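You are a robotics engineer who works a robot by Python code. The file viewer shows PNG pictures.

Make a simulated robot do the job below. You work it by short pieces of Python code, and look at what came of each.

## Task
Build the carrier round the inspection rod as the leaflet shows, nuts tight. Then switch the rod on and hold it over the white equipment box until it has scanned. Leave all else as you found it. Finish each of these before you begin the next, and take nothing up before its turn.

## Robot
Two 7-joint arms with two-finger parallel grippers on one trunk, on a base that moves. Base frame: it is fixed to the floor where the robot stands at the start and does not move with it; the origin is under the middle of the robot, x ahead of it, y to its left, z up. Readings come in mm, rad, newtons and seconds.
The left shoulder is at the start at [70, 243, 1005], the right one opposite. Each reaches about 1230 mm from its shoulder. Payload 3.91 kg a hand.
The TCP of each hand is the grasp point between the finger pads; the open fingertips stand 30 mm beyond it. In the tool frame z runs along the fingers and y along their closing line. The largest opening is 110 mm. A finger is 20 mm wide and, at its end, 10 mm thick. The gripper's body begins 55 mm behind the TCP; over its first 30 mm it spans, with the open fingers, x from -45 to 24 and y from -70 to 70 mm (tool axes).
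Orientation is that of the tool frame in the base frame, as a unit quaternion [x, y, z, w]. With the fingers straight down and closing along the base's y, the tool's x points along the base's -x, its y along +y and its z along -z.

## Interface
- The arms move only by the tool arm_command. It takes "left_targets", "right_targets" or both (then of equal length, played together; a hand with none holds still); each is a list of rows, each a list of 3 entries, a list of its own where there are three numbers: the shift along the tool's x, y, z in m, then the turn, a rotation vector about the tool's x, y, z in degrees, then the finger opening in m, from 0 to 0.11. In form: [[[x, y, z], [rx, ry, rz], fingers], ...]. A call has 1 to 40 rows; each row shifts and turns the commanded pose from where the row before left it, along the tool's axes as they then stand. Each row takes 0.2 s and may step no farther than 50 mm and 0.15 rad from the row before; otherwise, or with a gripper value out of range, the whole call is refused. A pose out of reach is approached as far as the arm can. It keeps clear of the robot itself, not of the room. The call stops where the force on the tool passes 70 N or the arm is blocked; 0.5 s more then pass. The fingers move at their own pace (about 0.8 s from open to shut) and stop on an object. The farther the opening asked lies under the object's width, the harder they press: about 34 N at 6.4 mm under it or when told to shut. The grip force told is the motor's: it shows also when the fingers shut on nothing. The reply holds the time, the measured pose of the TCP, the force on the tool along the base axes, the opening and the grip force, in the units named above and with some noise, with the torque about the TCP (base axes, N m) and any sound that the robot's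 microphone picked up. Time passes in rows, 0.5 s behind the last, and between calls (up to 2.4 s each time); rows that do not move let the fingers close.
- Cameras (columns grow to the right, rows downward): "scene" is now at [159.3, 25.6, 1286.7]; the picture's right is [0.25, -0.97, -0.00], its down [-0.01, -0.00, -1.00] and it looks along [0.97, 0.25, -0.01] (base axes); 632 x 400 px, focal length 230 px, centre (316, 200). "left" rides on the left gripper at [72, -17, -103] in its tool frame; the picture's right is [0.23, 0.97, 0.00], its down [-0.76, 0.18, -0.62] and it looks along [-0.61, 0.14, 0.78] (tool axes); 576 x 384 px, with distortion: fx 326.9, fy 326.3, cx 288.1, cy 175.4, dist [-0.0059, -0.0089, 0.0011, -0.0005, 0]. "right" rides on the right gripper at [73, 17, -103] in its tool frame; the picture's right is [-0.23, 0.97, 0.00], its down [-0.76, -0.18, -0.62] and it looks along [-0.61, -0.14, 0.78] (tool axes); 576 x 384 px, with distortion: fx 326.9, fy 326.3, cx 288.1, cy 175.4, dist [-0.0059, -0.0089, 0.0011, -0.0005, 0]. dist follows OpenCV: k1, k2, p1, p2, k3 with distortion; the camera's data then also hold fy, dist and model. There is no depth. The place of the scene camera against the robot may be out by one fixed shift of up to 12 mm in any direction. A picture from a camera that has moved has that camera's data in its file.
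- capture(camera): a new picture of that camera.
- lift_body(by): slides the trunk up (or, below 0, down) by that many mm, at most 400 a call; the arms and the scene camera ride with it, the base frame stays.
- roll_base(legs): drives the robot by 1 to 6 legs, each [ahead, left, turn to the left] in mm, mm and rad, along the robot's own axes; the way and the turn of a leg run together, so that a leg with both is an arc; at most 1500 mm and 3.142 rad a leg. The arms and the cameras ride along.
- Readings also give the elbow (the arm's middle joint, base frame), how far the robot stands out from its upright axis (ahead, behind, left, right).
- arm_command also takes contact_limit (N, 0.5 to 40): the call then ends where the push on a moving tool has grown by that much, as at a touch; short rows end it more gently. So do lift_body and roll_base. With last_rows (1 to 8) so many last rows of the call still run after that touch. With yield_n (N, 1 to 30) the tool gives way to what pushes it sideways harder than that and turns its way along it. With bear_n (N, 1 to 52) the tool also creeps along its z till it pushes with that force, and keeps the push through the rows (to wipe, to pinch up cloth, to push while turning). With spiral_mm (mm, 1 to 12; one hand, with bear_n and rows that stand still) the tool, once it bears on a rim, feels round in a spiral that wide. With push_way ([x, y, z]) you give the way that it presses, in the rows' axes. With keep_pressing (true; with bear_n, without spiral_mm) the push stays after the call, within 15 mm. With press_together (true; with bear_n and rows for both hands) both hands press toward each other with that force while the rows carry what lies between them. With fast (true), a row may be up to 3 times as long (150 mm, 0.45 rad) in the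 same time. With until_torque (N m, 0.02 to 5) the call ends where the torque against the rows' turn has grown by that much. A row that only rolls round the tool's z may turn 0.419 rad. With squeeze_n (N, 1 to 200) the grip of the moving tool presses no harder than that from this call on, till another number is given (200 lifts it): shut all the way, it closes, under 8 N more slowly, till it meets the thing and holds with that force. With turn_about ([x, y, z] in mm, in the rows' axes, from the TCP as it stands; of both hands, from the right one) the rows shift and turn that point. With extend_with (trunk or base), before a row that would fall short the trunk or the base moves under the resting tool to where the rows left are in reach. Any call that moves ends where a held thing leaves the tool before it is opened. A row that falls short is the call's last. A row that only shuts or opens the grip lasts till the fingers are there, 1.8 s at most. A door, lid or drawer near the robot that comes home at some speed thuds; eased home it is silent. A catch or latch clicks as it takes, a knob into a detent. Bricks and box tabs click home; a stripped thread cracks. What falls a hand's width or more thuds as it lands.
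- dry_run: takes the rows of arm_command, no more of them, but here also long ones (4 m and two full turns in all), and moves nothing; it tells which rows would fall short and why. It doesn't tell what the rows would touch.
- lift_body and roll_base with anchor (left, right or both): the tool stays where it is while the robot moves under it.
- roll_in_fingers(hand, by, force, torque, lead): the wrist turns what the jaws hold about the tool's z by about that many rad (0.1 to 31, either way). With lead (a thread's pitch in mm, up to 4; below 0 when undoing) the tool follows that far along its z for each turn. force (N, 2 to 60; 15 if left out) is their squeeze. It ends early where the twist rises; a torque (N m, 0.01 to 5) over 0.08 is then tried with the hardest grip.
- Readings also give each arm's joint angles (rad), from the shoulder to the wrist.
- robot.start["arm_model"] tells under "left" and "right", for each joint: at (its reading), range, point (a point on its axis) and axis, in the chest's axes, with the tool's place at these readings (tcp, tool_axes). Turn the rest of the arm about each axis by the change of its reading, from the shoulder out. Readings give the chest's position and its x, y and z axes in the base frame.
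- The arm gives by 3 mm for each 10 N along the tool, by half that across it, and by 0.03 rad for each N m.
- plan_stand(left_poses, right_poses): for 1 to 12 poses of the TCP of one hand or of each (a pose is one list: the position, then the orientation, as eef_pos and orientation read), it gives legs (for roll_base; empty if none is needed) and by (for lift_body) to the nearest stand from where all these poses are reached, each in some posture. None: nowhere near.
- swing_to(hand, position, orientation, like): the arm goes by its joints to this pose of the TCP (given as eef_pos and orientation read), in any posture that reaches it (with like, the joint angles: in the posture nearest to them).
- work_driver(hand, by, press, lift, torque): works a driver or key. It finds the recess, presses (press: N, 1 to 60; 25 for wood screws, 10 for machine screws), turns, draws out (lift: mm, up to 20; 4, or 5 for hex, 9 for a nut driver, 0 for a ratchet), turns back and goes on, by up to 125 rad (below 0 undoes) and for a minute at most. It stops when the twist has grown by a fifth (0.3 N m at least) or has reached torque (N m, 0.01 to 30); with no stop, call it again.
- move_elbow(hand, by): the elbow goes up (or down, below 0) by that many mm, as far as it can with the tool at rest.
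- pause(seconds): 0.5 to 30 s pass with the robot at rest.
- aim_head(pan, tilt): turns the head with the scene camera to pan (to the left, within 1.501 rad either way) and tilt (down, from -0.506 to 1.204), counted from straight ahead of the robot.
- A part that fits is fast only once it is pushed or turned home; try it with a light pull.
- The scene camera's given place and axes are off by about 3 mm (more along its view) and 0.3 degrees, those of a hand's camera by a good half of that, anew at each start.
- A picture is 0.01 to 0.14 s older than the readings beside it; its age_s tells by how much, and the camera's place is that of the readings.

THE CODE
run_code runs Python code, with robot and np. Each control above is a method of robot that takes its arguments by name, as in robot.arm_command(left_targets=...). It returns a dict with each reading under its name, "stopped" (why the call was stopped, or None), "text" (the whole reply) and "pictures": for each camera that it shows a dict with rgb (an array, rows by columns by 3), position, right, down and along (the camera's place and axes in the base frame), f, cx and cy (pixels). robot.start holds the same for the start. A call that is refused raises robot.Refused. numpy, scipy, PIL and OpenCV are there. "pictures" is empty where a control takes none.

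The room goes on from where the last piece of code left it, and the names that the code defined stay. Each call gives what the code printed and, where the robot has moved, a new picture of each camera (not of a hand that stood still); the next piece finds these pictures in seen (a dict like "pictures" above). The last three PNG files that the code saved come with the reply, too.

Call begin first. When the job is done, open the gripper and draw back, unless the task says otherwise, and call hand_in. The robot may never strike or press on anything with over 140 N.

Request:
begin()

```text
The code runs in /workdir/runs/start0.
time: 0.0
left_eef_pos: [732.3, 358.0, 1319.4]
left_orientation: [0.0, 1.0, 0.0, 0.0]
left_ft_force: [0.0, 1.5, 0.6]
left_wrist_torque: [-0.01, 0.07, -0.03]
left_finger_gap: 110.1
left_grasp_force: 0.2
left_joint angles: [2.363, 0.812, -1.77, 1.428, -1.075, 2.012, -2.466]
left_elbow: [352.9, 608.4, 1284.6]
right_eef_pos: [664.2, -328.2, 1421.0]
right_orientation: [0.001, 1.0, 0.0, 0.0]
right_ft_force: [-0.6, -0.1, -0.4]
right_wrist_torque: [0.01, -0.02, 0.0]
right_finger_gap: 110.1
right_grasp_force: 0.0
right_joint angles: [2.663, 0.716, -2.033, 1.388, -0.846, 2.012, -2.496]
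right_elbow: [283.0, -571.7, 1380.9]
trunk travel left (down, up): [-450.0, 490.0]
robot x, y, heading: [-2.2, 1.7, -0.0]
stands out: [799.0, 270.0, 700.0, 669.0]
chest position: [8.5, -0.0, 1004.6]
chest axes: [[1.0, 0.0, -0.0081], [0.0, 1.0, -0.0003], [0.0081, 0.0003, 1.0]]
head pan, tilt: [0.25, 0.002]
at 0 s; pictures: scene, right, left
```

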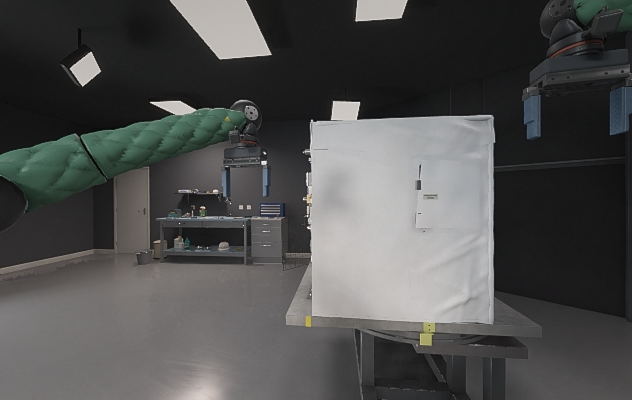

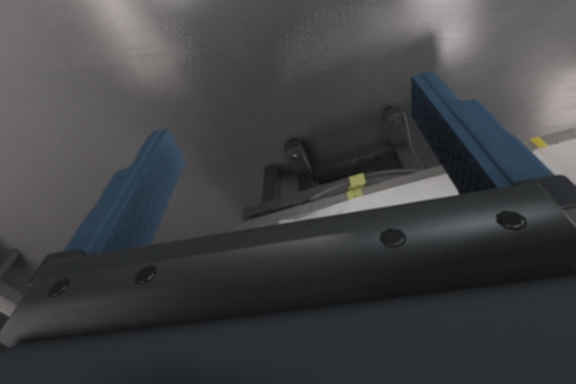

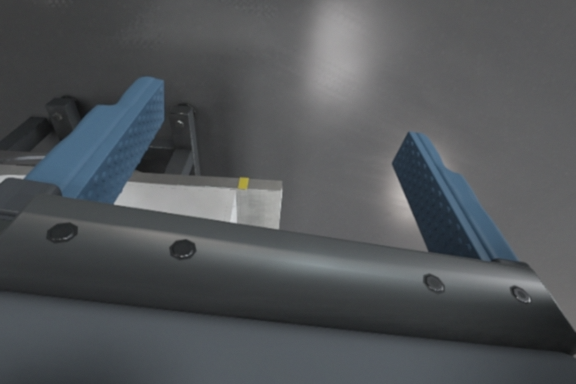

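```python
from PIL import Image
import cv2
print(robot.start.keys())
print(robot.start['arm_model'])
def save(p,name,scale=1):
    im=Image.fromarray(p['rgb'] if isinstance(p,dict) else p)
    if scale!=1: im=im.resize((int(im.width*scale),int(im.height*scale)),Image.LANCZOS)
    im.save(name)
ims=[]
for pan,tilt in [(1.4,0.4),(0.0,0.5),(-1.4,0.4),(-0.7,0.5)]:
    r=robot.aim_head(pan=pan,tilt=tilt)
    p=robot.capture(camera='scene')['pictures']['scene']
    ims.append(p['rgb'])
print(p.keys())
save(np.vstack([np.hstack(ims[:2]),np.hstack(ims[2:])]),'pan.png')
```

```text
dict_keys(['stopped', 'text', 'time', 'left_eef_pos', 'left_orientation', 'left_ft_force', 'left_wrist_torque', 'left_finger_gap', 'left_grasp_force', 'left_joint angles', 'left_elbow', 'right_eef_pos', 'right_orientation', 'right_ft_force', 'right_wrist_torque', 'right_finger_gap', 'right_grasp_force', 'right_joint angles', 'right_elbow', 'trunk travel left (down, up)', 'robot x, y, heading', 'stands out', 'chest position', 'chest axes', 'head pan, tilt', 'pictures', 'arm_model'])
{'left': {'at': [2.36352, 0.8114, -1.77046, 1.42855, -1.0746, 2.01289, -2.4658], 'range': [[-1.15192, 2.96706], [-0.40143, 2.56563], [-2.56563, 2.56563], [0.03491, 2.51327], [-2.86234, 2.86234], [-2.00713, 2.00713], [-3.00197, 3.00197]], 'point': [[61.8, 155.6, 1.3], [61.8, 242.2, 1.3], [139.6, 359.8, 81.5], [344.6, 609.3, 282.6], [470.5, 549.2, 368.8], [707.7, 357.3, 517.7], [708.5, 357.3, 462.7]], 'axis': [[0.0, -1.0, -0.0003], [-0.718, -0.0002, 0.6961], [-0.4792, -0.7251, -0.4945], [0.6036, 0.1368, -0.7855], [-0.6987, 0.5653, -0.4385], [0.6251, 0.7805, 0.0101], [-0.0155, -0.0006, 0.9999]], 'slides': [False, False, False, False, False, False, False], 'tcp': [710.6, 357.4, 327.7], 'tool_axes': [[-0.9999, -0.0004, -0.0155],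 [-0.0005, 1.0, 0.0006], [0.0155, 0.0006, -0.9999]]}, 'right': {'at': [2.6625, 0.71558, -2.03313, 1.38666, -0.84614, 2.01236, -2.49495], 'range': [[-1.15192, 2.96706], [-0.40143, 2.56563], [-2.56563, 2.56563], [0.03491, 2.51327], [-2.86234, 2.86234], [-2.00713, 2.00713], [-3.00197, 3.00197]], 'point': [[61.8, -156.2, 1.2], [61.8, -242.8, 1.2], [117.4, -349.3, 110.2], [271.6, -572.6, 376.7], [393.9, -514.3, 469.1], [636.7, -329.7, 618.1], [637.6, -329.7, 563.1]], 'axis': [[0.0, -1.0, -0.0003], [0.8911, 0.0001, -0.4537], [0.3424, -0.6563, 0.6723], [-0.6648, 0.3364, 0.667], [0.7154, 0.5438, 0.4388], [-0.6017, 0.7986, -0.0088], [0.0153, 0.0006, -0.9999]], 'slides': [False, False, False, False, False, False, False], 'tcp': [639.6, -329.6, 428.1], 'tool_axes': [[-0.9999, 0.0009, -0.0153], [0.0009, 1.0, 0.0006], [0.0153, 0.0006, -0.9999]]}}
dict_keys(['position', 'right', 'down', 'along', 'f', 'cx', 'cy', 'age_s', 'rgb'])
at 7 s; pictures: scene, pan.png
```

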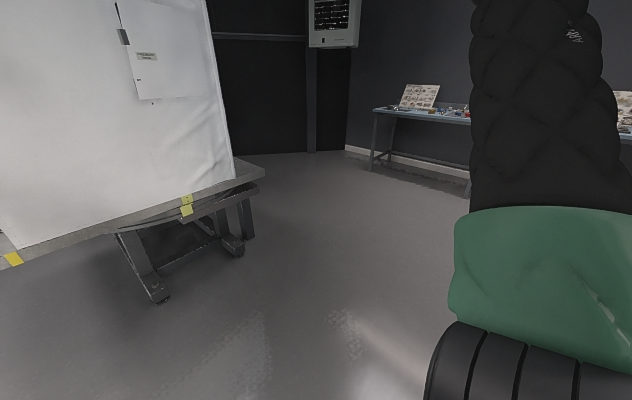

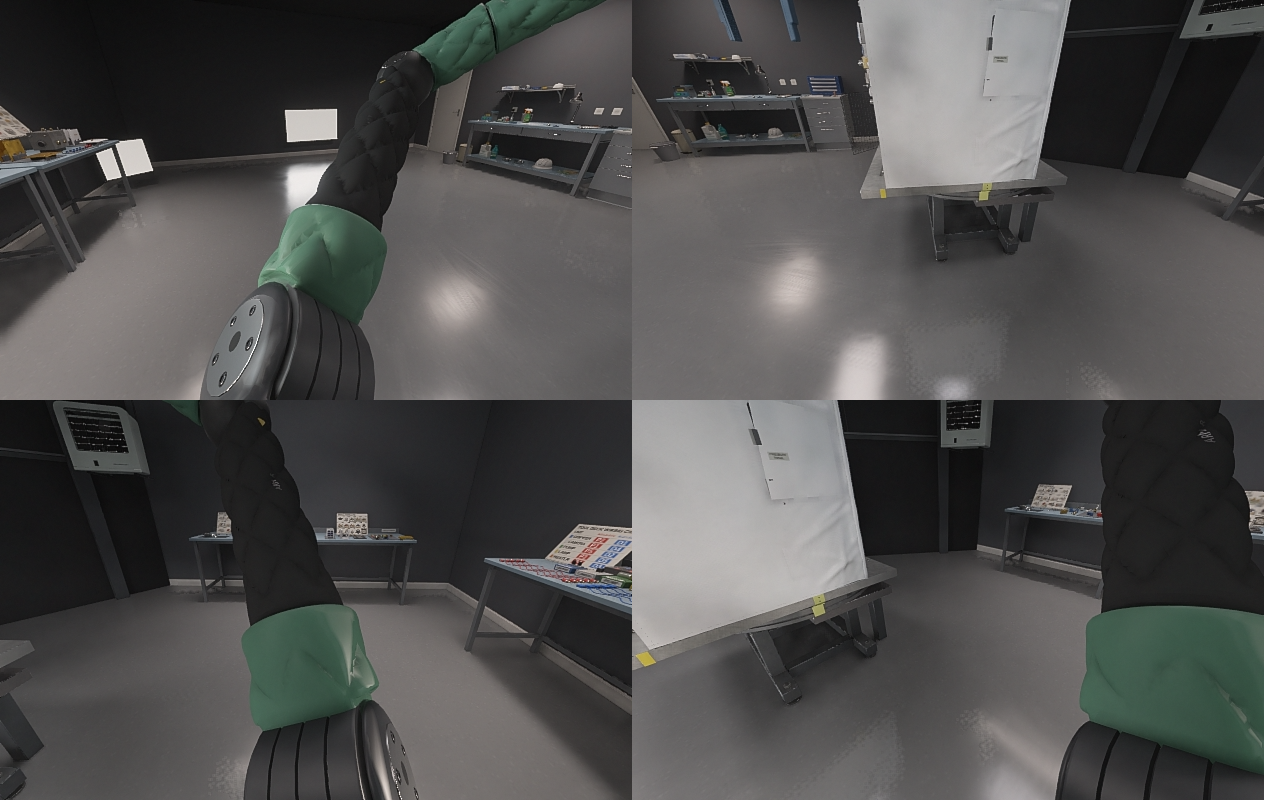

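```python
from scipy.spatial.transform import Rotation as Rot
np.set_printoptions(precision=3,suppress=True,linewidth=150)
def ray(p,u,v):
    if 'dist' in p and p['dist'] is not None:
        K=np.array([[p['f'],0,p['cx']],[0,p.get('fy',p['f']),p['cy']],[0,0,1.]])
        x,y=cv2.undistortPoints(np.array([[[u,v]]],float),K,np.array(p['dist'],float))[0,0]
    else:
        x=(u-p['cx'])/p['f'];y=(v-p['cy'])/p['f']
    d=np.array(p['right'])*x+np.array(p['down'])*y+np.array(p['along'])
    return np.array(p['position'],float),d/np.linalg.norm(d)
def onz(p,u,v,z):
    o,d=ray(p,u,v); return o+d*(z-o[2])/d[2]
def tri(obs):
    A=np.zeros((3,3));b=np.zeros(3);rs=[]
    for p,u,v in obs:
        o,d=ray(p,u,v);M=np.eye(3)-np.outer(d,d);A+=M;b+=M@o;rs.append((o,M))
    X=np.linalg.solve(A,b)
    return X,[round(float(np.linalg.norm(M@(X-o))),1) for o,M in rs]
def proj(p,X):
    q=np.array(X,float)-np.array(p['position'])
    c=np.array([q@np.array(p['right']),q@np.array(p['down']),q@np.array(p['along'])])
    if 'dist' in p and p['dist'] is not None:
        K=np.array([[p['f'],0,p['cx']],[0,p.get('fy',p['f']),p['cy']],[0,0,1.]])
        return cv2.projectPoints(c.reshape(1,3),np.zeros(3),np.zeros(3),K,np.array(p['dist'],float))[0].ravel()
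    return np.array([p['cx']+p['f']*c[0]/c[2],p['cy']+p['f']*c[1]/c[2]])
def cap(c='scene'): return robot.capture(camera=c)['pictures'][c]
S=robot.start['pictures']
print({k:v for k,v in S['left'].items() if k!='rgb'})
print(tri([(S['scene'],308,321),(S['left'],243,183),(S['right'],538,143)]))
print(tri([(S['scene'],426,340),(S['right'],357,181)]))
robot.aim_head(pan=-1.5,tilt=0.3); p1=cap()
robot.aim_head(pan=1.5,tilt=0.3); p2=cap()
save(p1,'a.png',2);save(p2,'b.png',2)
```

```text
{'position': array([ 660. ,  341.2, 1421.8]), 'right': array([-0.226,  0.974,  0.   ]), 'down': array([0.762, 0.177, 0.623]), 'along': array([ 0.607,  0.141, -0.782]), 'f': 326.9, 'cx': 288.1, 'cy': 175.4, 'fy': 326.3, 'dist': array([-0.006, -0.009,  0.001, -0.001,  0.   ]), 'model': 'radial', 'age_s': 0.018}
(array([1338.447,  359.524,  626.452]), [12.0, 7.0, 5.4])
(array([1430.518, -232.447,  556.941]), [4.0, 4.0])
at 12 s; pictures: scene, a.png, b.png
```

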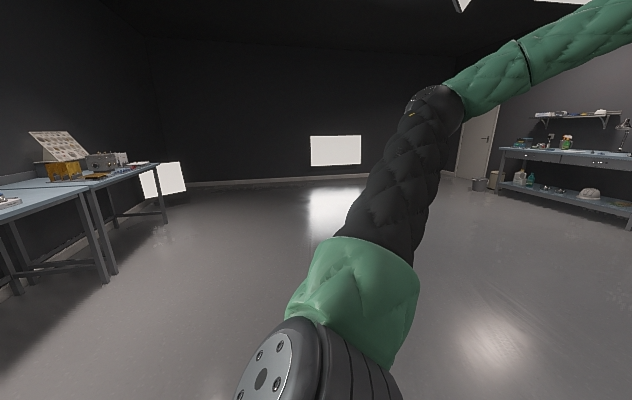

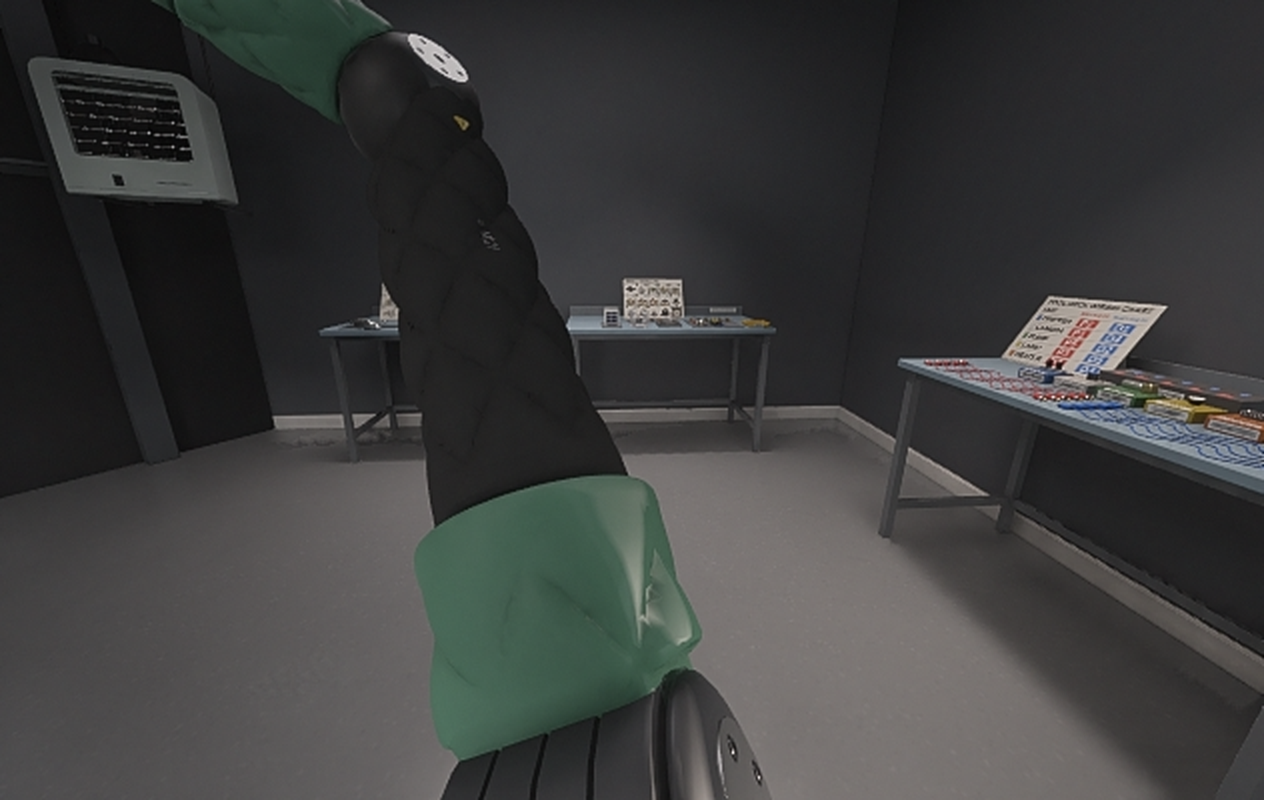

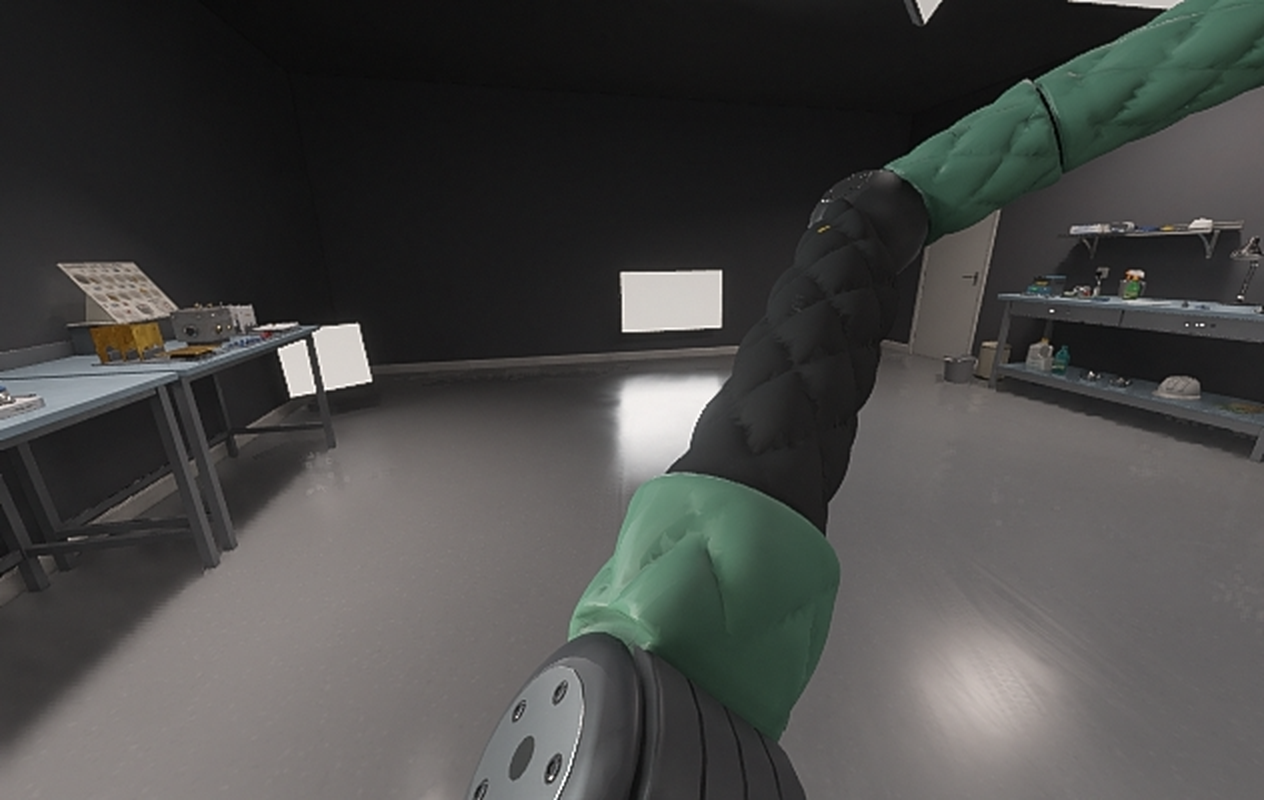

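```python
print(onz(p1,885/2,537/2,0),onz(p1,757/2,450/2,0),onz(p1,353/2,461/2,0))
a=onz(p2,212/2,567/2,0);print(a,onz(p2,332/2,447/2,0))
if a[0]<-1000:
    r=robot.roll_base(legs=[[0,0,3.1416]])
    print(r['text'])
    robot.aim_head(pan=0,tilt=0.3);save(cap(),'a.png',2)
```

```text
[-1000.435 -2076.247     0.   ] [ -586.011 -3071.943     0.   ] [ 2027.556 -2656.827     0.   ]
[-1619.503  1904.285     0.   ] [-1825.695  3233.509     0.   ]
Traceback (most recent call last):
  File "code3", line 5, in <module>
    r=robot.roll_base(legs=[[0,0,3.1416]])
Refused: 3.1416 is not a number from -3.14159 to 3.14159
at 12 s; pictures: none, as the robot has not moved
```

```python
r=robot.roll_base(legs=[[0,0,3.14]])
print(r['text'])
robot.aim_head(pan=0,tilt=0.3);p=cap();save(p,'a.png',2)
```

```text
time: 19.2
left_eef_pos: [-736.8, -351.2, 1318.4]
left_orientation: [1.0, -0.004, 0.001, -0.001]
left_ft_force: [0.3, 0.6, 0.0]
left_wrist_torque: [0.06, -0.04, 0.0]
left_finger_gap: 110.1
left_grasp_force: 0.0
left_joint angles: [2.363, 0.812, -1.77, 1.428, -1.073, 2.014, -2.466]
left_elbow: [-358.8, -607.2, 1283.6]
right_eef_pos: [-659.9, 332.9, 1421.4]
right_orientation: [1.0, -0.005, 0.0, 0.0]
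right_ft_force: [0.0, 0.5, -0.5]
right_wrist_torque: [0.03, 0.0, 0.0]
right_finger_gap: 110.1
right_grasp_force: 0.0
right_joint angles: [2.662, 0.716, -2.033, 1.386, -0.846, 2.014, -2.496]
right_elbow: [-278.9, 574.9, 1379.4]
trunk travel left (down, up): [-450.0, 490.0]
robot x, y, heading: [-1.9, 0.6, 3.135]
stands out: [800.0, 270.0, 700.0, 668.0]
chest position: [-8.0, -0.5, 1005.1]
chest axes: [[-0.9999, 0.0099, -0.0081], [-0.0099, -1.0, -0.0008], [-0.0081, -0.0007, 1.0]]
head pan, tilt: [1.499, 0.3]
at 21 s; pictures: scene, right, left, a.png
```

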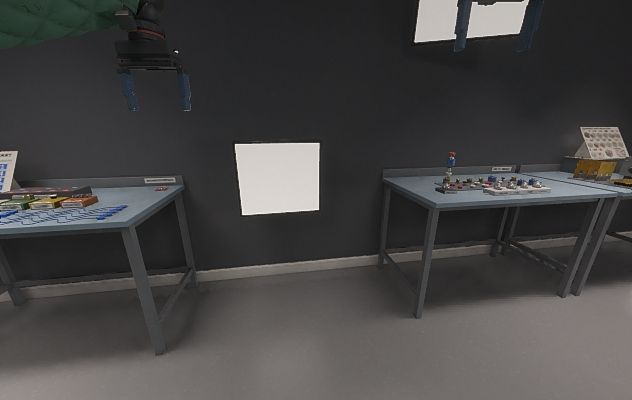

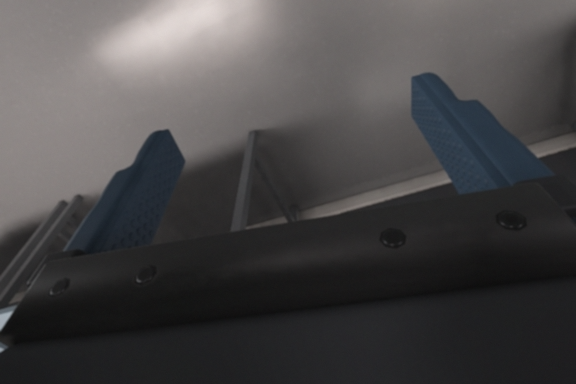

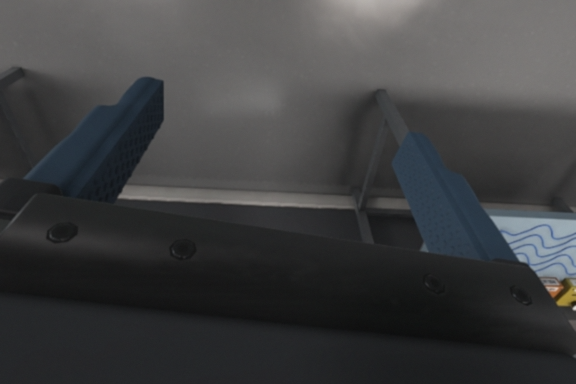

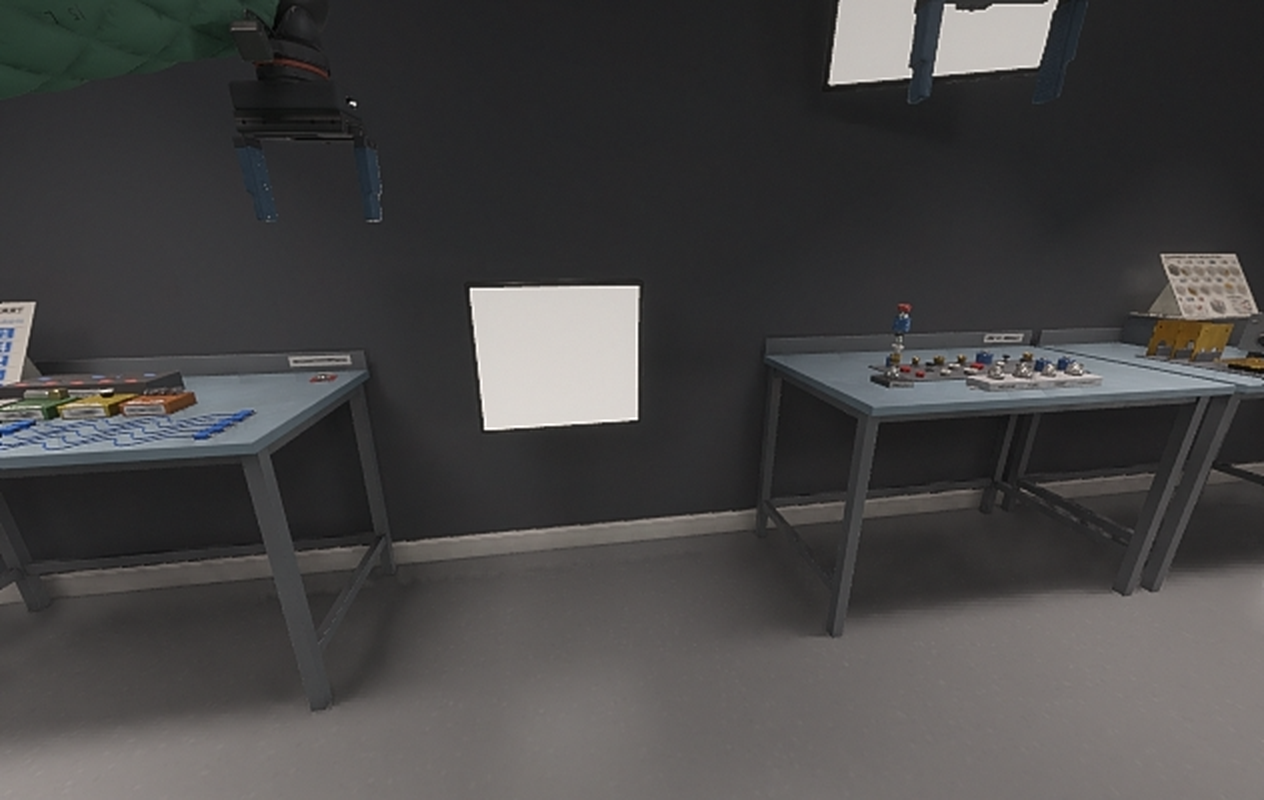

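```python
def state():
    return robot.capture(camera='scene')
r=state(); print(r.keys())
def wrap(a): return (a+np.pi)%(2*np.pi)-np.pi
def basepose():
    r=robot.pause(seconds=0.5); return np.array(r['robot x, y, heading'])
def turn_to(h):
    b=basepose(); return robot.roll_base(legs=[[0,0,float(np.clip(wrap(h-b[2]),-3.14,3.14))]])
def shift_to(x,y,**kw):
    b=basepose(); d=np.array([x-b[0],y-b[1]]); c,s=np.cos(b[2]),np.sin(b[2])
    l=np.array([c*d[0]+s*d[1],-s*d[0]+c*d[1]]); n=int(np.ceil(np.linalg.norm(l)/1450))
    return robot.roll_base(legs=[[float(l[0]/n),float(l[1]/n),0]]*n,**kw)
turn_to(-1.413)
r=shift_to(500,-1600); print(r['stopped'],r['robot x, y, heading'])
robot.aim_head(pan=0,tilt=0.3);p=cap();save(p,'a.png',2)
```

```text
dict_keys(['stopped', 'text', 'taken', 'pictures'])
None [481.0, -1595.8, -1.393]
at 43 s; pictures: scene, right, left, a.png
```

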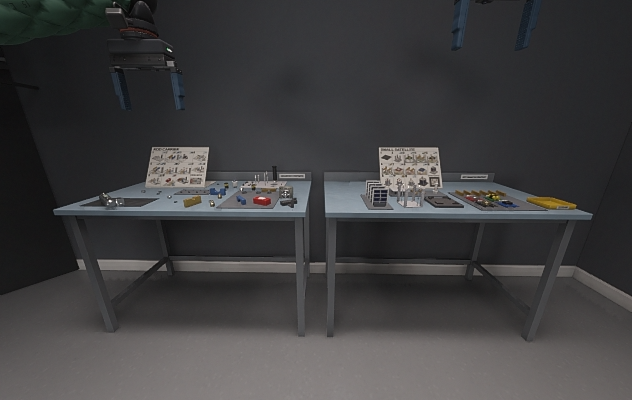

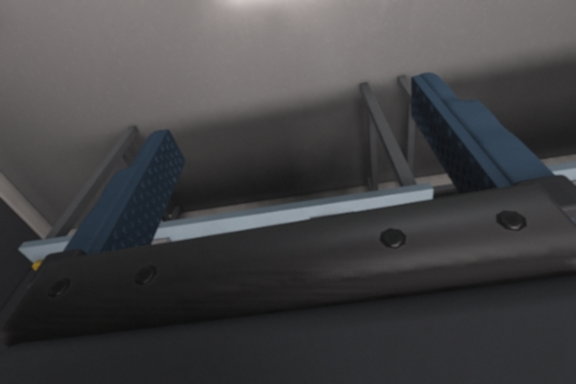

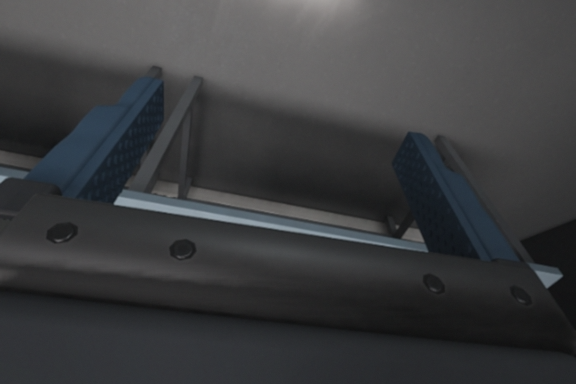

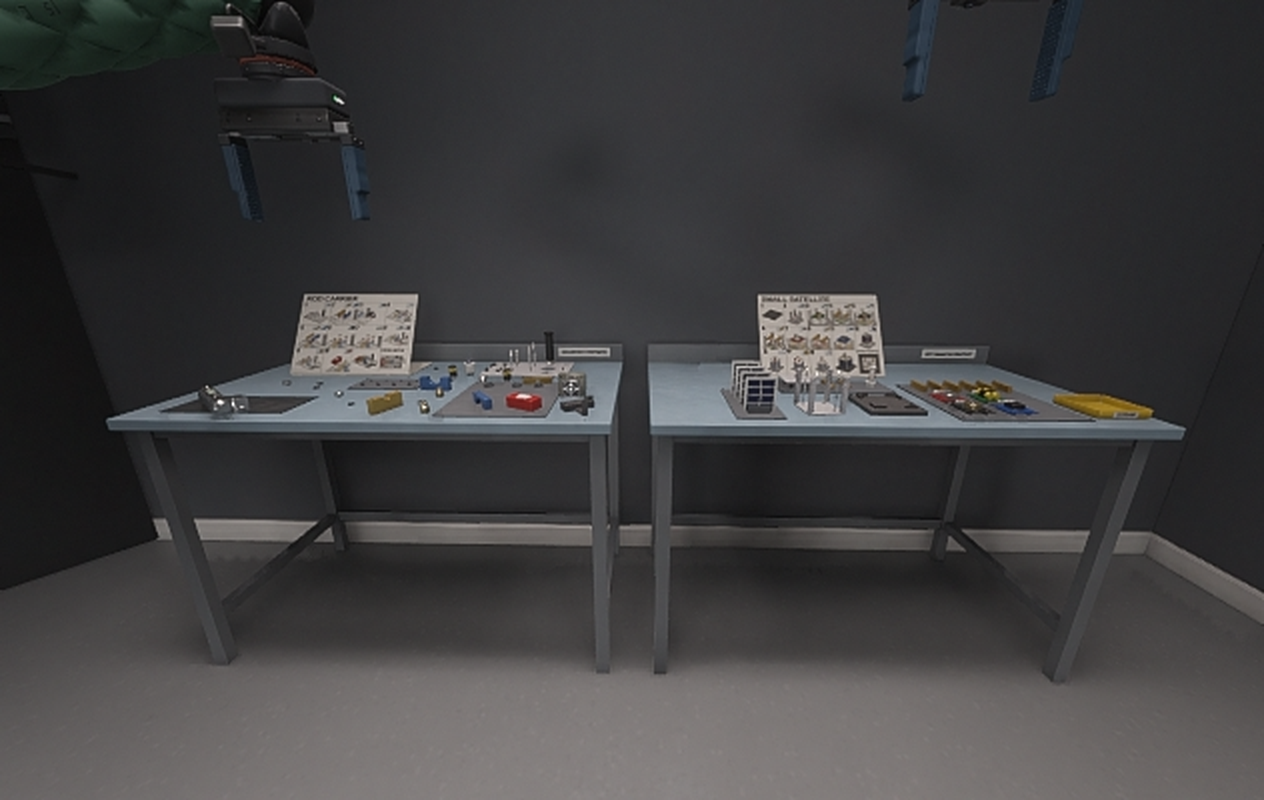

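```python
pA=p
for u,v in [(222,664),(602,673),(661,673),(1053,683),(340,550)]:
    print(onz(p,u/2,v/2,0))
for z in (780,800,820,850):
    print(z,[onz(p,u/2,v/2,z) for u,v in [(108,419),(609,423),(651,424),(1186,428),(620,361)]])
```

```text
[ 2007.214 -2654.703     0.   ]
[  800.231 -2838.487     0.   ]
[  617.989 -2871.33      0.   ]
[ -569.227 -3049.438     0.   ]
[ 2094.048 -3243.447     0.   ]
780 [array([ 2290.701, -2758.236,   780.   ]), array([  801.193, -2992.744,   780.   ]), array([  678.617, -3006.46 ,   780.   ]), array([ -829.928, -3246.317,   780.   ]), array([  933.799, -3797.846,   780.   ])]
800 [array([ 2215.804, -2716.127,   800.   ]), array([  788.959, -2940.769,   800.   ]), array([  671.54 , -2953.908,   800.   ]), array([ -773.541, -3183.675,   800.   ]), array([  915.987, -3712.001,   800.   ])]
820 [array([ 2140.907, -2674.018,   820.   ]), array([  776.726, -2888.794,   820.   ]), array([  664.463, -2901.356,   820.   ]), array([ -717.154, -3121.032,   820.   ]), array([  898.174, -3626.155,   820.   ])]
850 [array([ 2028.562, -2610.854,   850.   ]), array([  758.375, -2810.832,   850.   ]), array([  653.848, -2822.528,   850.   ]), array([ -632.572, -3027.068,   850.   ]), array([  871.456, -3497.387,   850.   ])]
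at 43 s; pictures: none, as the robot has not moved
```

```python
H0=-1.4148
O=np.array([1393.,-2711.,0]); RW=Rot.from_euler('z',H0).as_matrix()
def W2B(x): return O+RW@np.array(x,float)
def B2W(x): return RW.T@(np.array(x,float)-O)
def camW(p):
    q=dict(p); q['position']=B2W(p['position'])
    for k in('right','down','along'): q[k]=RW.T@np.array(p[k])
    return q
def capW(c='scene'): return camW(cap(c))
def standW(X,Y,**kw):
    b=W2B([X,Y,0]); r=shift_to(b[0],b[1],**kw); return r
turn_to(H0)
r=standW(-900,0); r=standW(-480,0)
print(r['stopped'],r['robot x, y, heading'],B2W([*r['robot x, y, heading'][:2],0]),r['stands out'])
robot.aim_head(pan=0,tilt=0.55);p=capW();save(p,'a.png',2.5)
```

```text
None [1314.3, -2239.7, -1.422] [-477.804   -4.521    0.   ] [800.0, 270.0, 700.0, 669.0]
at 55 s; pictures: scene, right, left, a.png
```

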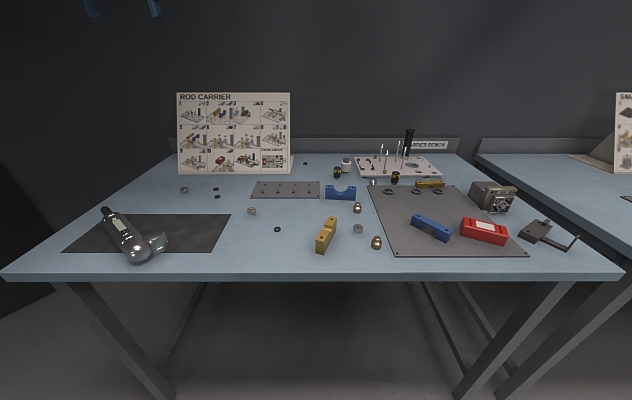

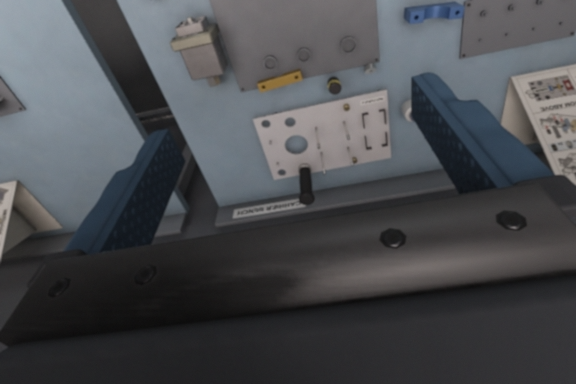

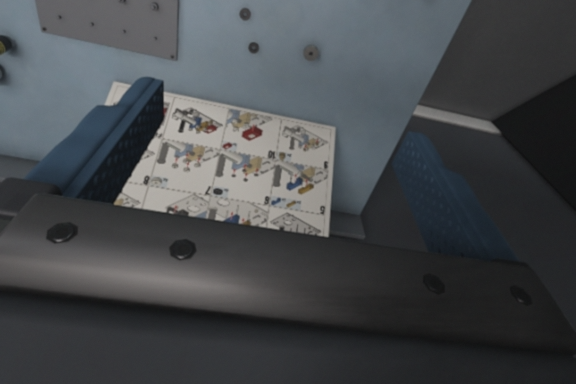

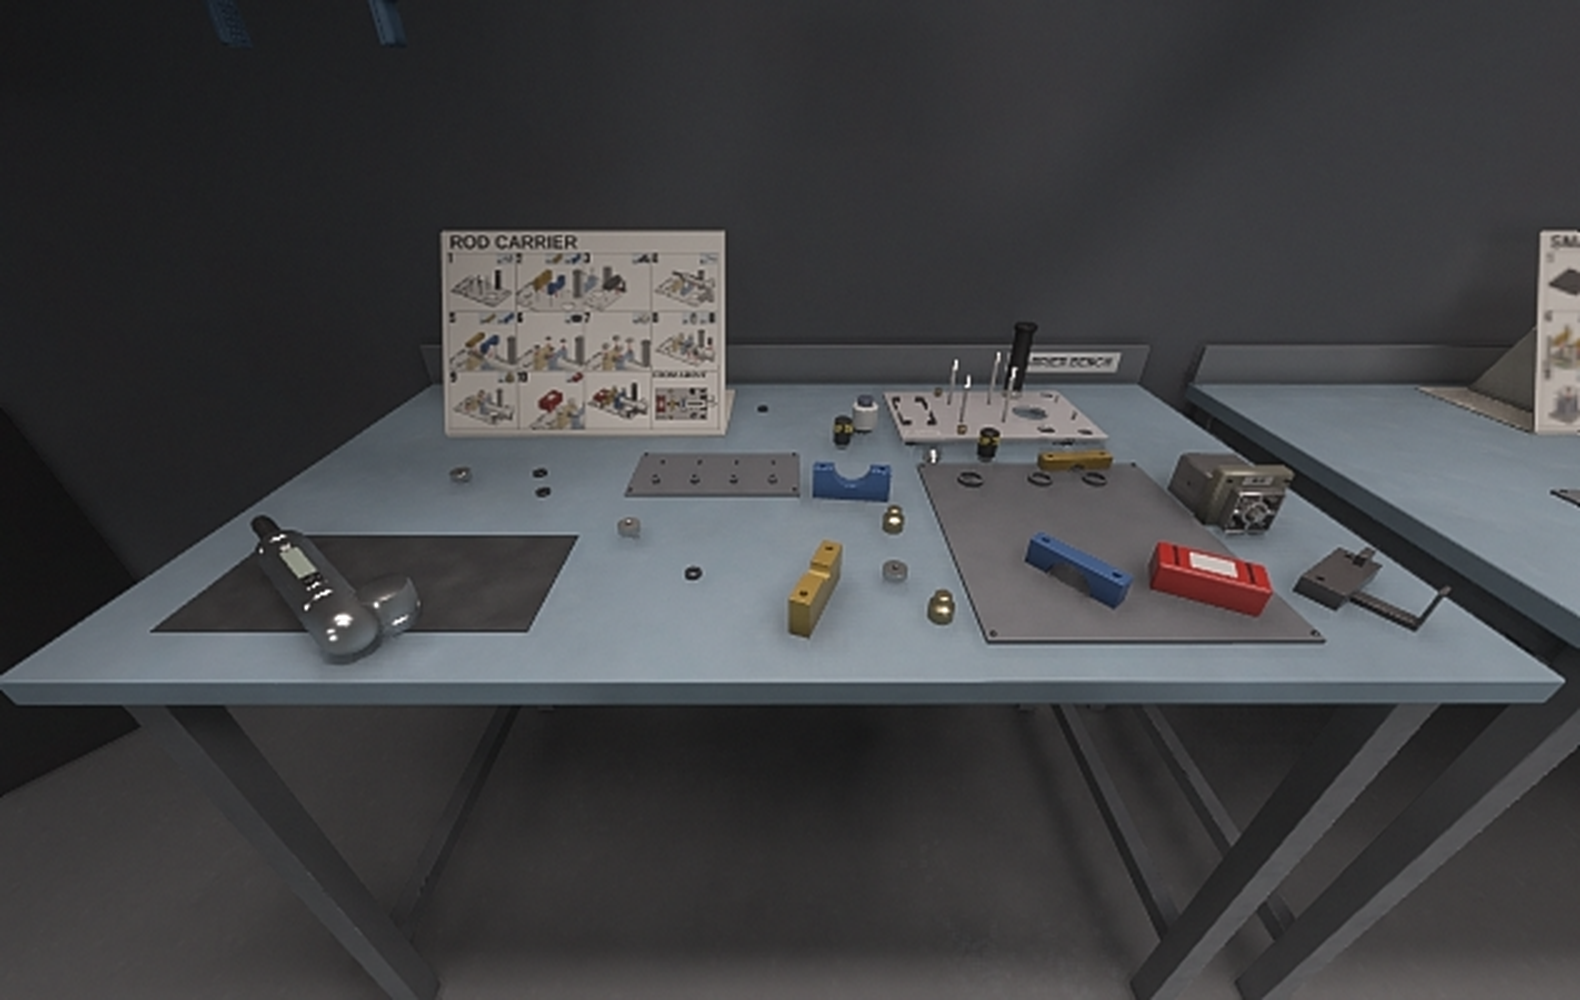

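```python
import time
pB=p
for nm,u,v in [('bl',447,434),('br',727,434),('edgeL',0,682),('edgeR',1563,680)]:
    print(nm,onz(pB,u/2.5,v/2.5,850))
pAw=camW(pA)
print(tri([(pAw,303/2,294/2),(pB,442/2.5,231/2.5)]),tri([(pAw,418/2,294/2),(pB,725/2.5,231/2.5)]))
print(tri([(pAw,291/2,374/2),(pB,447/2.5,434/2.5)]),tri([(pAw,609/2,423/2),(pB,1563/2.5,680/2.5)]))
LAST={}
def rd(r=None):
    if r is None: r=robot.pause(seconds=0.5)
    LAST['r']=r; return r
def pose(h,r=None):
    r=r or LAST['r']
    return B2W(r[h+'_eef_pos']), RW.T@Rot.from_quat(r[h+'_orientation']).as_matrix()
def force(h,r=None):
    r=r or LAST['r']; return RW.T@np.array(r[h+'_ft_force'])
GR={'left':0.11,'right':0.11}
def rows_to(P0,R0,P1,R1,g,step=45,ang=0.14,nmin=1):
    rv=Rot.from_matrix(R0.T@R1).as_rotvec()
    n=max(nmin,int(np.ceil(np.linalg.norm(P1-P0)/step)),int(np.ceil(np.linalg.norm(rv)/ang)))
    rows=[];R=R0.copy();dR=Rot.from_rotvec(rv/n).as_matrix()
    for i in range(n):
        rows.append([[float(x) for x in R.T@(P1-P0)/n/1000],[float(x) for x in np.degrees(rv/n)],float(g)]);R=R@dR
    return rows
def info(h,r=None):
    r=r or LAST['r'];P,R=pose(h,r)
    print(h,'P',P.round(1),'z',R[:,2].round(3),'y',R[:,1].round(3),'F',force(h,r).round(1),'gap',r[h+'_finger_gap'],'gf',r[h+'_grasp_force'],'stop',r['stopped'])
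def cmd(h,rows,**kw):
    for i in range(0,len(rows),40):
        r=robot.arm_command(**{h+'_targets':rows[i:i+40]},**kw); rd(r)
        if r['stopped']: break
    return r
def move(h,P=None,R=None,g=None,step=45,ang=0.14,v=True,**kw):
    P0,R0=pose(h)
    P=P0 if P is None else np.array(P,float); R=R0 if R is None else R
    if g is not None: GR[h]=g
    r=cmd(h,rows_to(P0,R0,P,R,GR[h],step,ang),**kw)
    if v: info(h)
    return r
def dry(h,P,R):
    P0,R0=pose(h); return robot.dry_run(**{h+'_targets':rows_to(P0,R0,np.array(P,float),R,GR[h])})['text']
RD=np.array([[-1,0,0],[0,1,0],[0,0,-1.]])
def Rdown(yaw=0,pitch=0):
    # yaw about vertical (deg), pitch>0 tips fingers forward
    return Rot.from_euler('z',yaw,degrees=True).as_matrix()@Rot.from_euler('y',-pitch,degrees=True).as_matrix()@RD
CAM={}
rd()
for h in('left','right'):
    c=capW(h);P,R=pose(h)
    CAM[h]=dict(pos=R.T@(c['position']-P),M=R.T@np.array([c['right'],c['down'],c['along']]).T)
    print(CAM[h]); info(h)
```

```text
bl [480.554 513.047 850.   ]
br [478.765  86.238 850.   ]
edgeL [  7.594 645.204 850.   ]
edgeR [   3.763 -649.344  850.   ]
(array([ 554.122,  471.457, 1120.632]), [2.9, 2.9]) (array([ 599.649,   84.492, 1116.34 ]), [1.4, 1.4])
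(array([473.782, 513.059, 850.055]), [4.2, 4.2]) (array([   0.283, -643.075,  851.74 ]), [1.8, 1.8])
{'pos': array([  71.675,  -16.094, -102.002]), 'M': array([[ 0.227, -0.761, -0.607],
       [ 0.974,  0.178,  0.141],
       [ 0.   , -0.623,  0.782]])}
left P [ 254.  349. 1320.] z [-0.003  0.    -1.   ] y [0.003 1.    0.   ] F [ 0.4  1.2 -0.4] gap 110.1 gf 0.0 stop None
{'pos': array([  72.435,   17.716, -102.092]), 'M': array([[-0.227, -0.761, -0.608],
       [ 0.974, -0.177, -0.143],
       [ 0.001, -0.624,  0.781]])}
right P [ 183.1 -336.9 1422.2] z [-0.003  0.    -1.   ] y [0.003 1.    0.   ] F [-0.1  0.2 -0.3] gap 110.1 gf 0.0 stop None
at 56 s; pictures: scene
```

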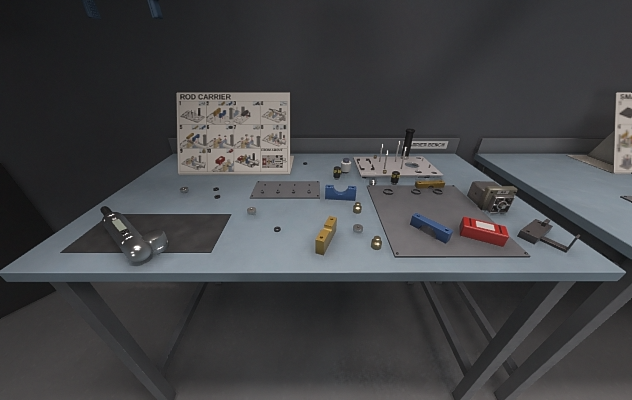

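```python
def lookpose(h,T,dirn,d,right=(0,1,0),v0=95):
    dirn=np.array(dirn,float);dirn/=np.linalg.norm(dirn)
    M=CAM[h]['M']; a=M@np.array([0,(v0-175.4)/326.3,1]);a/=np.linalg.norm(a); rt=M[:,0]
    A=np.array([rt,np.cross(a,rt),a]).T
    r_=np.array(right,float);r_=r_-dirn*(r_@dirn);r_/=np.linalg.norm(r_)
    Bm=np.array([r_,np.cross(dirn,r_),dirn]).T
    R=Rot.from_matrix(Bm@A.T).as_matrix()
    C=np.array(T,float)-dirn*d
    return C-R@CAM[h]['pos'],R
LN=np.array([0.91,0,-0.41])
P,R=lookpose('left',[540,300,985],LN,400)
print(P,R);print(dry('left',P,R))
```

```text
[ 297.679  299.431 1120.583] [[-0.735  0.171  0.656]
 [ 0.227  0.974  0.   ]
 [-0.639  0.149 -0.754]]
every row is in reach
at 56 s; pictures: scene
```

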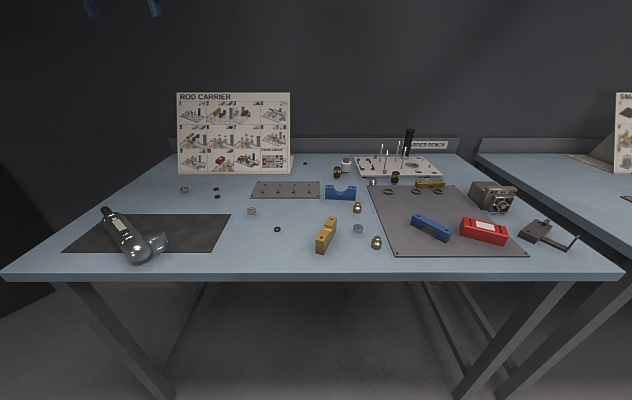

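```python
move('left',P,R)
def capN(c,n=4):
    ps=[capW(c) for i in range(n)]
    p=dict(ps[-1]);p['rgb']=np.mean([q['rgb'].astype(float) for q in ps],0).round().astype(np.uint8);return p
p=capN('left');L0=p
save(p['rgb'][::-1,::-1][150:],'a.png',3)
```

```text
left P [ 297.1  301.2 1119.7] z [ 0.658  0.005 -0.753] y [0.17  0.973 0.155] F [ 0.2  0.2 -0.3] gap 110.1 gf 0.1 stop None
at 58 s; pictures: scene, left, a.png
```

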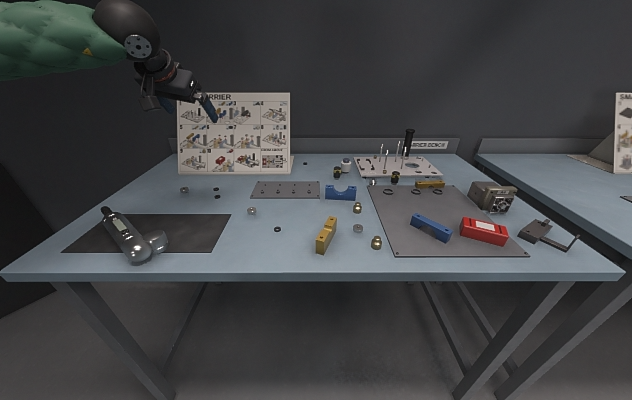

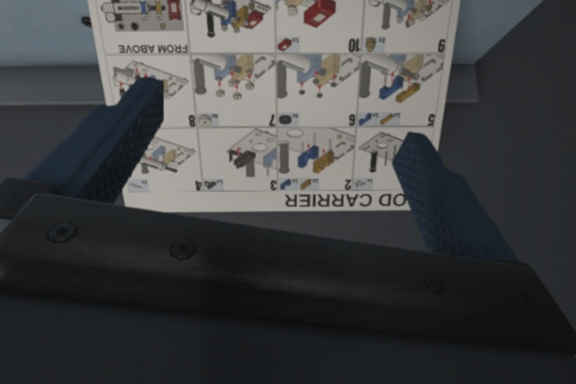

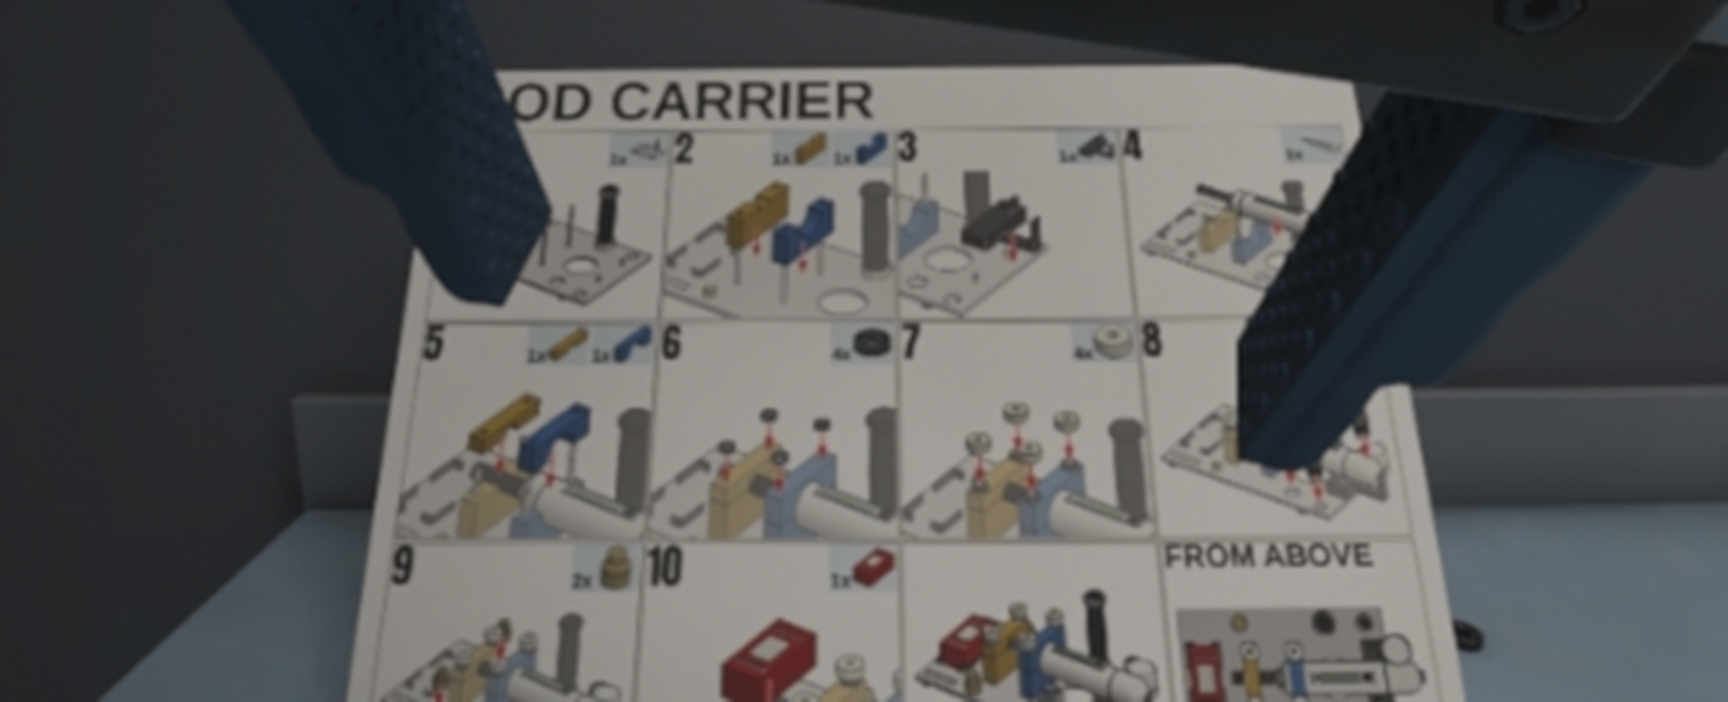

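```python
def fl(u,v): return 575-(u+0.5)/3+0.5, 383-((v+0.5)/3-0.5+150)
pts=[((1122,126),(651,253)),((896,319),(583,311)),((1160,538),(651,371)),((645,542),(517,371)),((672,130),(516,253)),((1352,66),(725,231))]
for a,b in pts: print(tri([(L0,*fl(*a)),(pB,b[0]/2.5-0.3,b[1]/2.5-0.3)]))
```

```text
(array([ 580.033,  192.459, 1093.365]), [1.3, 1.3])
(array([ 532.027,  289.106, 1024.047]), [2.4, 2.4])
(array([501.257, 193.612, 947.403]), [4.7, 4.7])
(array([494.724, 384.287, 949.851]), [5.9, 5.9])
(array([ 552.675,  375.857, 1096.732]), [0.4, 0.4])
(array([ 604.862,   85.868, 1117.936]), [0.2, 0.2])
at 58 s; pictures: none, as the robot has not moved
```

```python
P,R=lookpose('left',[535,200,985],LN,380); move('left',P,R); L1=capN('left')
def match(pa,pb,maxres=1.5):
    sift=cv2.SIFT_create(contrastThreshold=0.015)
    ga,gb=[cv2.resize(cv2.cvtColor(q['rgb'],cv2.COLOR_RGB2GRAY),None,fx=2,fy=2,interpolation=cv2.INTER_CUBIC) for q in(pa,pb)]
    ka,da=sift.detectAndCompute(ga,None);kb,db=sift.detectAndCompute(gb,None)
    out=[]
    for m,n in cv2.BFMatcher().knnMatch(da,db,k=2):
        if m.distance<0.7*n.distance:
            a=(np.array(ka[m.queryIdx].pt)-0.5)/2;b=(np.array(kb[m.trainIdx].pt)-0.5)/2
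            if np.linalg.norm(a-b)<3: continue
            X,res=tri([(pa,*a),(pb,*b)])
            if max(res)<maxres: out.append(X)
    return np.array(out)
X=match(L0,L1,3);print(len(X))
X=X[(X[:,0]>430)&(X[:,0]<680)&(X[:,2]>870)]
A=np.c_[np.ones(len(X)),X[:,1]-300,X[:,2]-850];c=np.linalg.lstsq(A,X[:,0],rcond=None)[0];print(c,np.std(A@c-X[:,0]))
```

```text
left P [ 310.8  198.3 1113.8] z [ 0.656 -0.004 -0.755] y [0.17  0.975 0.143] F [ 0.3 -0.9 -0.7] gap 110.1 gf 0.0 stop None
623
[475.427   0.028   0.587] 4.497610079796709
at 59 s; pictures: scene, left
```

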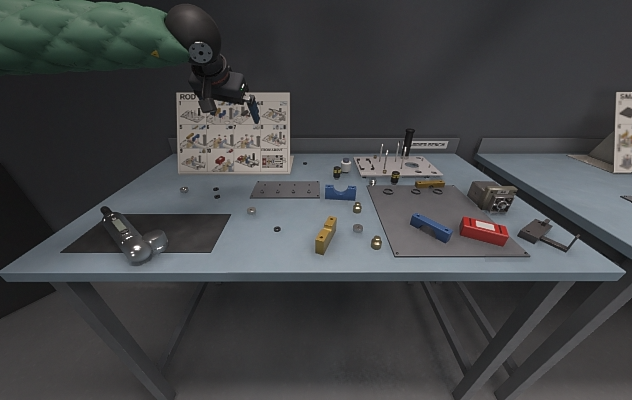

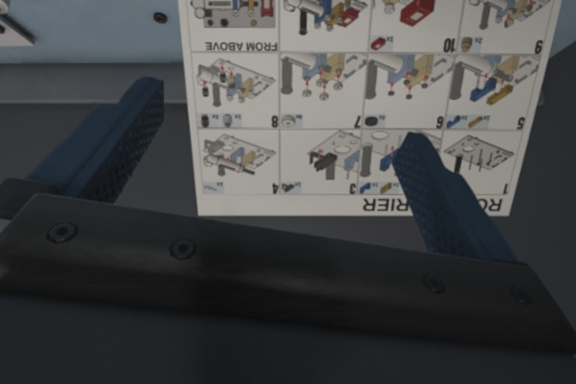

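```python
LN=np.array([0.865,0,-0.502]);LP=np.array([475.,300,850]);LU=np.array([0.502,0,0.865])
def onplane(p,u,v,P0,n):
    o,d=ray(p,u,v);return o+d*((P0-o)@n)/(d@n)
for u,v in [(198,216),(510,216),(279,129),(279,52),(365,52),(455,52),(280,195),(191,52),(546,52)]:
    q=onplane(L1,u,v,LP,LN);print(q,(q-LP)@LU)
def rectify(p,P0,ex,ey,w,h,s):
    # plane image: centre P0, ex right, ey down, size mm, s px/mm
    xs=(np.arange(int(w*s))+.5)/s-w/2;ys=(np.arange(int(h*s))+.5)/s-h/2
    G=np.array(P0,float)+xs[None,:,None]*np.array(ex,float)+ys[:,None,None]*np.array(ey,float)
    q=G-p['position'];x=q@p['right'];y=q@p['down'];z=q@p['along'];x=x/z;y=y/z
    if 'dist' in p:
        k1,k2,p1_,p2_,k3=p['dist'];r2=x*x+y*y;f=1+k1*r2+k2*r2*r2
        x,y=x*f+2*p1_*x*y+p2_*(r2+2*x*x),y*f+p1_*(r2+2*y*y)+2*p2_*x*y
    u=(p['cx']+p['f']*x).astype(np.float32);v=(p['cy']+p.get('fy',p['f'])*y).astype(np.float32)
    return cv2.remap(p['rgb'],u,v,cv2.INTER_CUBIC)
P,R=lookpose('left',LP+LU*60,LN,185)
print([ (LP-(P+R@np.array([sx,sy,30])))@LN for sx in(-10,10) for sy in(-65,65)],P,P+R@CAM['left']['pos'])
```

```text
[ 629.419   76.44  1116.08 ] 307.6778872659298
[ 628.044  497.744 1113.711] 304.93757062523673
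[ 569.578  185.78  1012.969] 188.44621060971366
[525.13  186.055 936.379] 99.88329730509828
[524.757 283.664 935.737] 99.14025148892843
[524.214 386.237 934.801] 98.05789302381044
[ 613.648  186.832 1088.905] 276.2545404496068
[525.397  86.172 936.839] 100.41456574452151
[523.37  491.397 933.347] 96.37663145841073
[np.float64(36.46314535131331), np.float64(24.15043678808643), np.float64(44.609813594391795), np.float64(32.29710503116493)] [463.902 299.431 953.656] [345.113 300.    994.759]
at 59 s; pictures: none, as the robot has not moved
```

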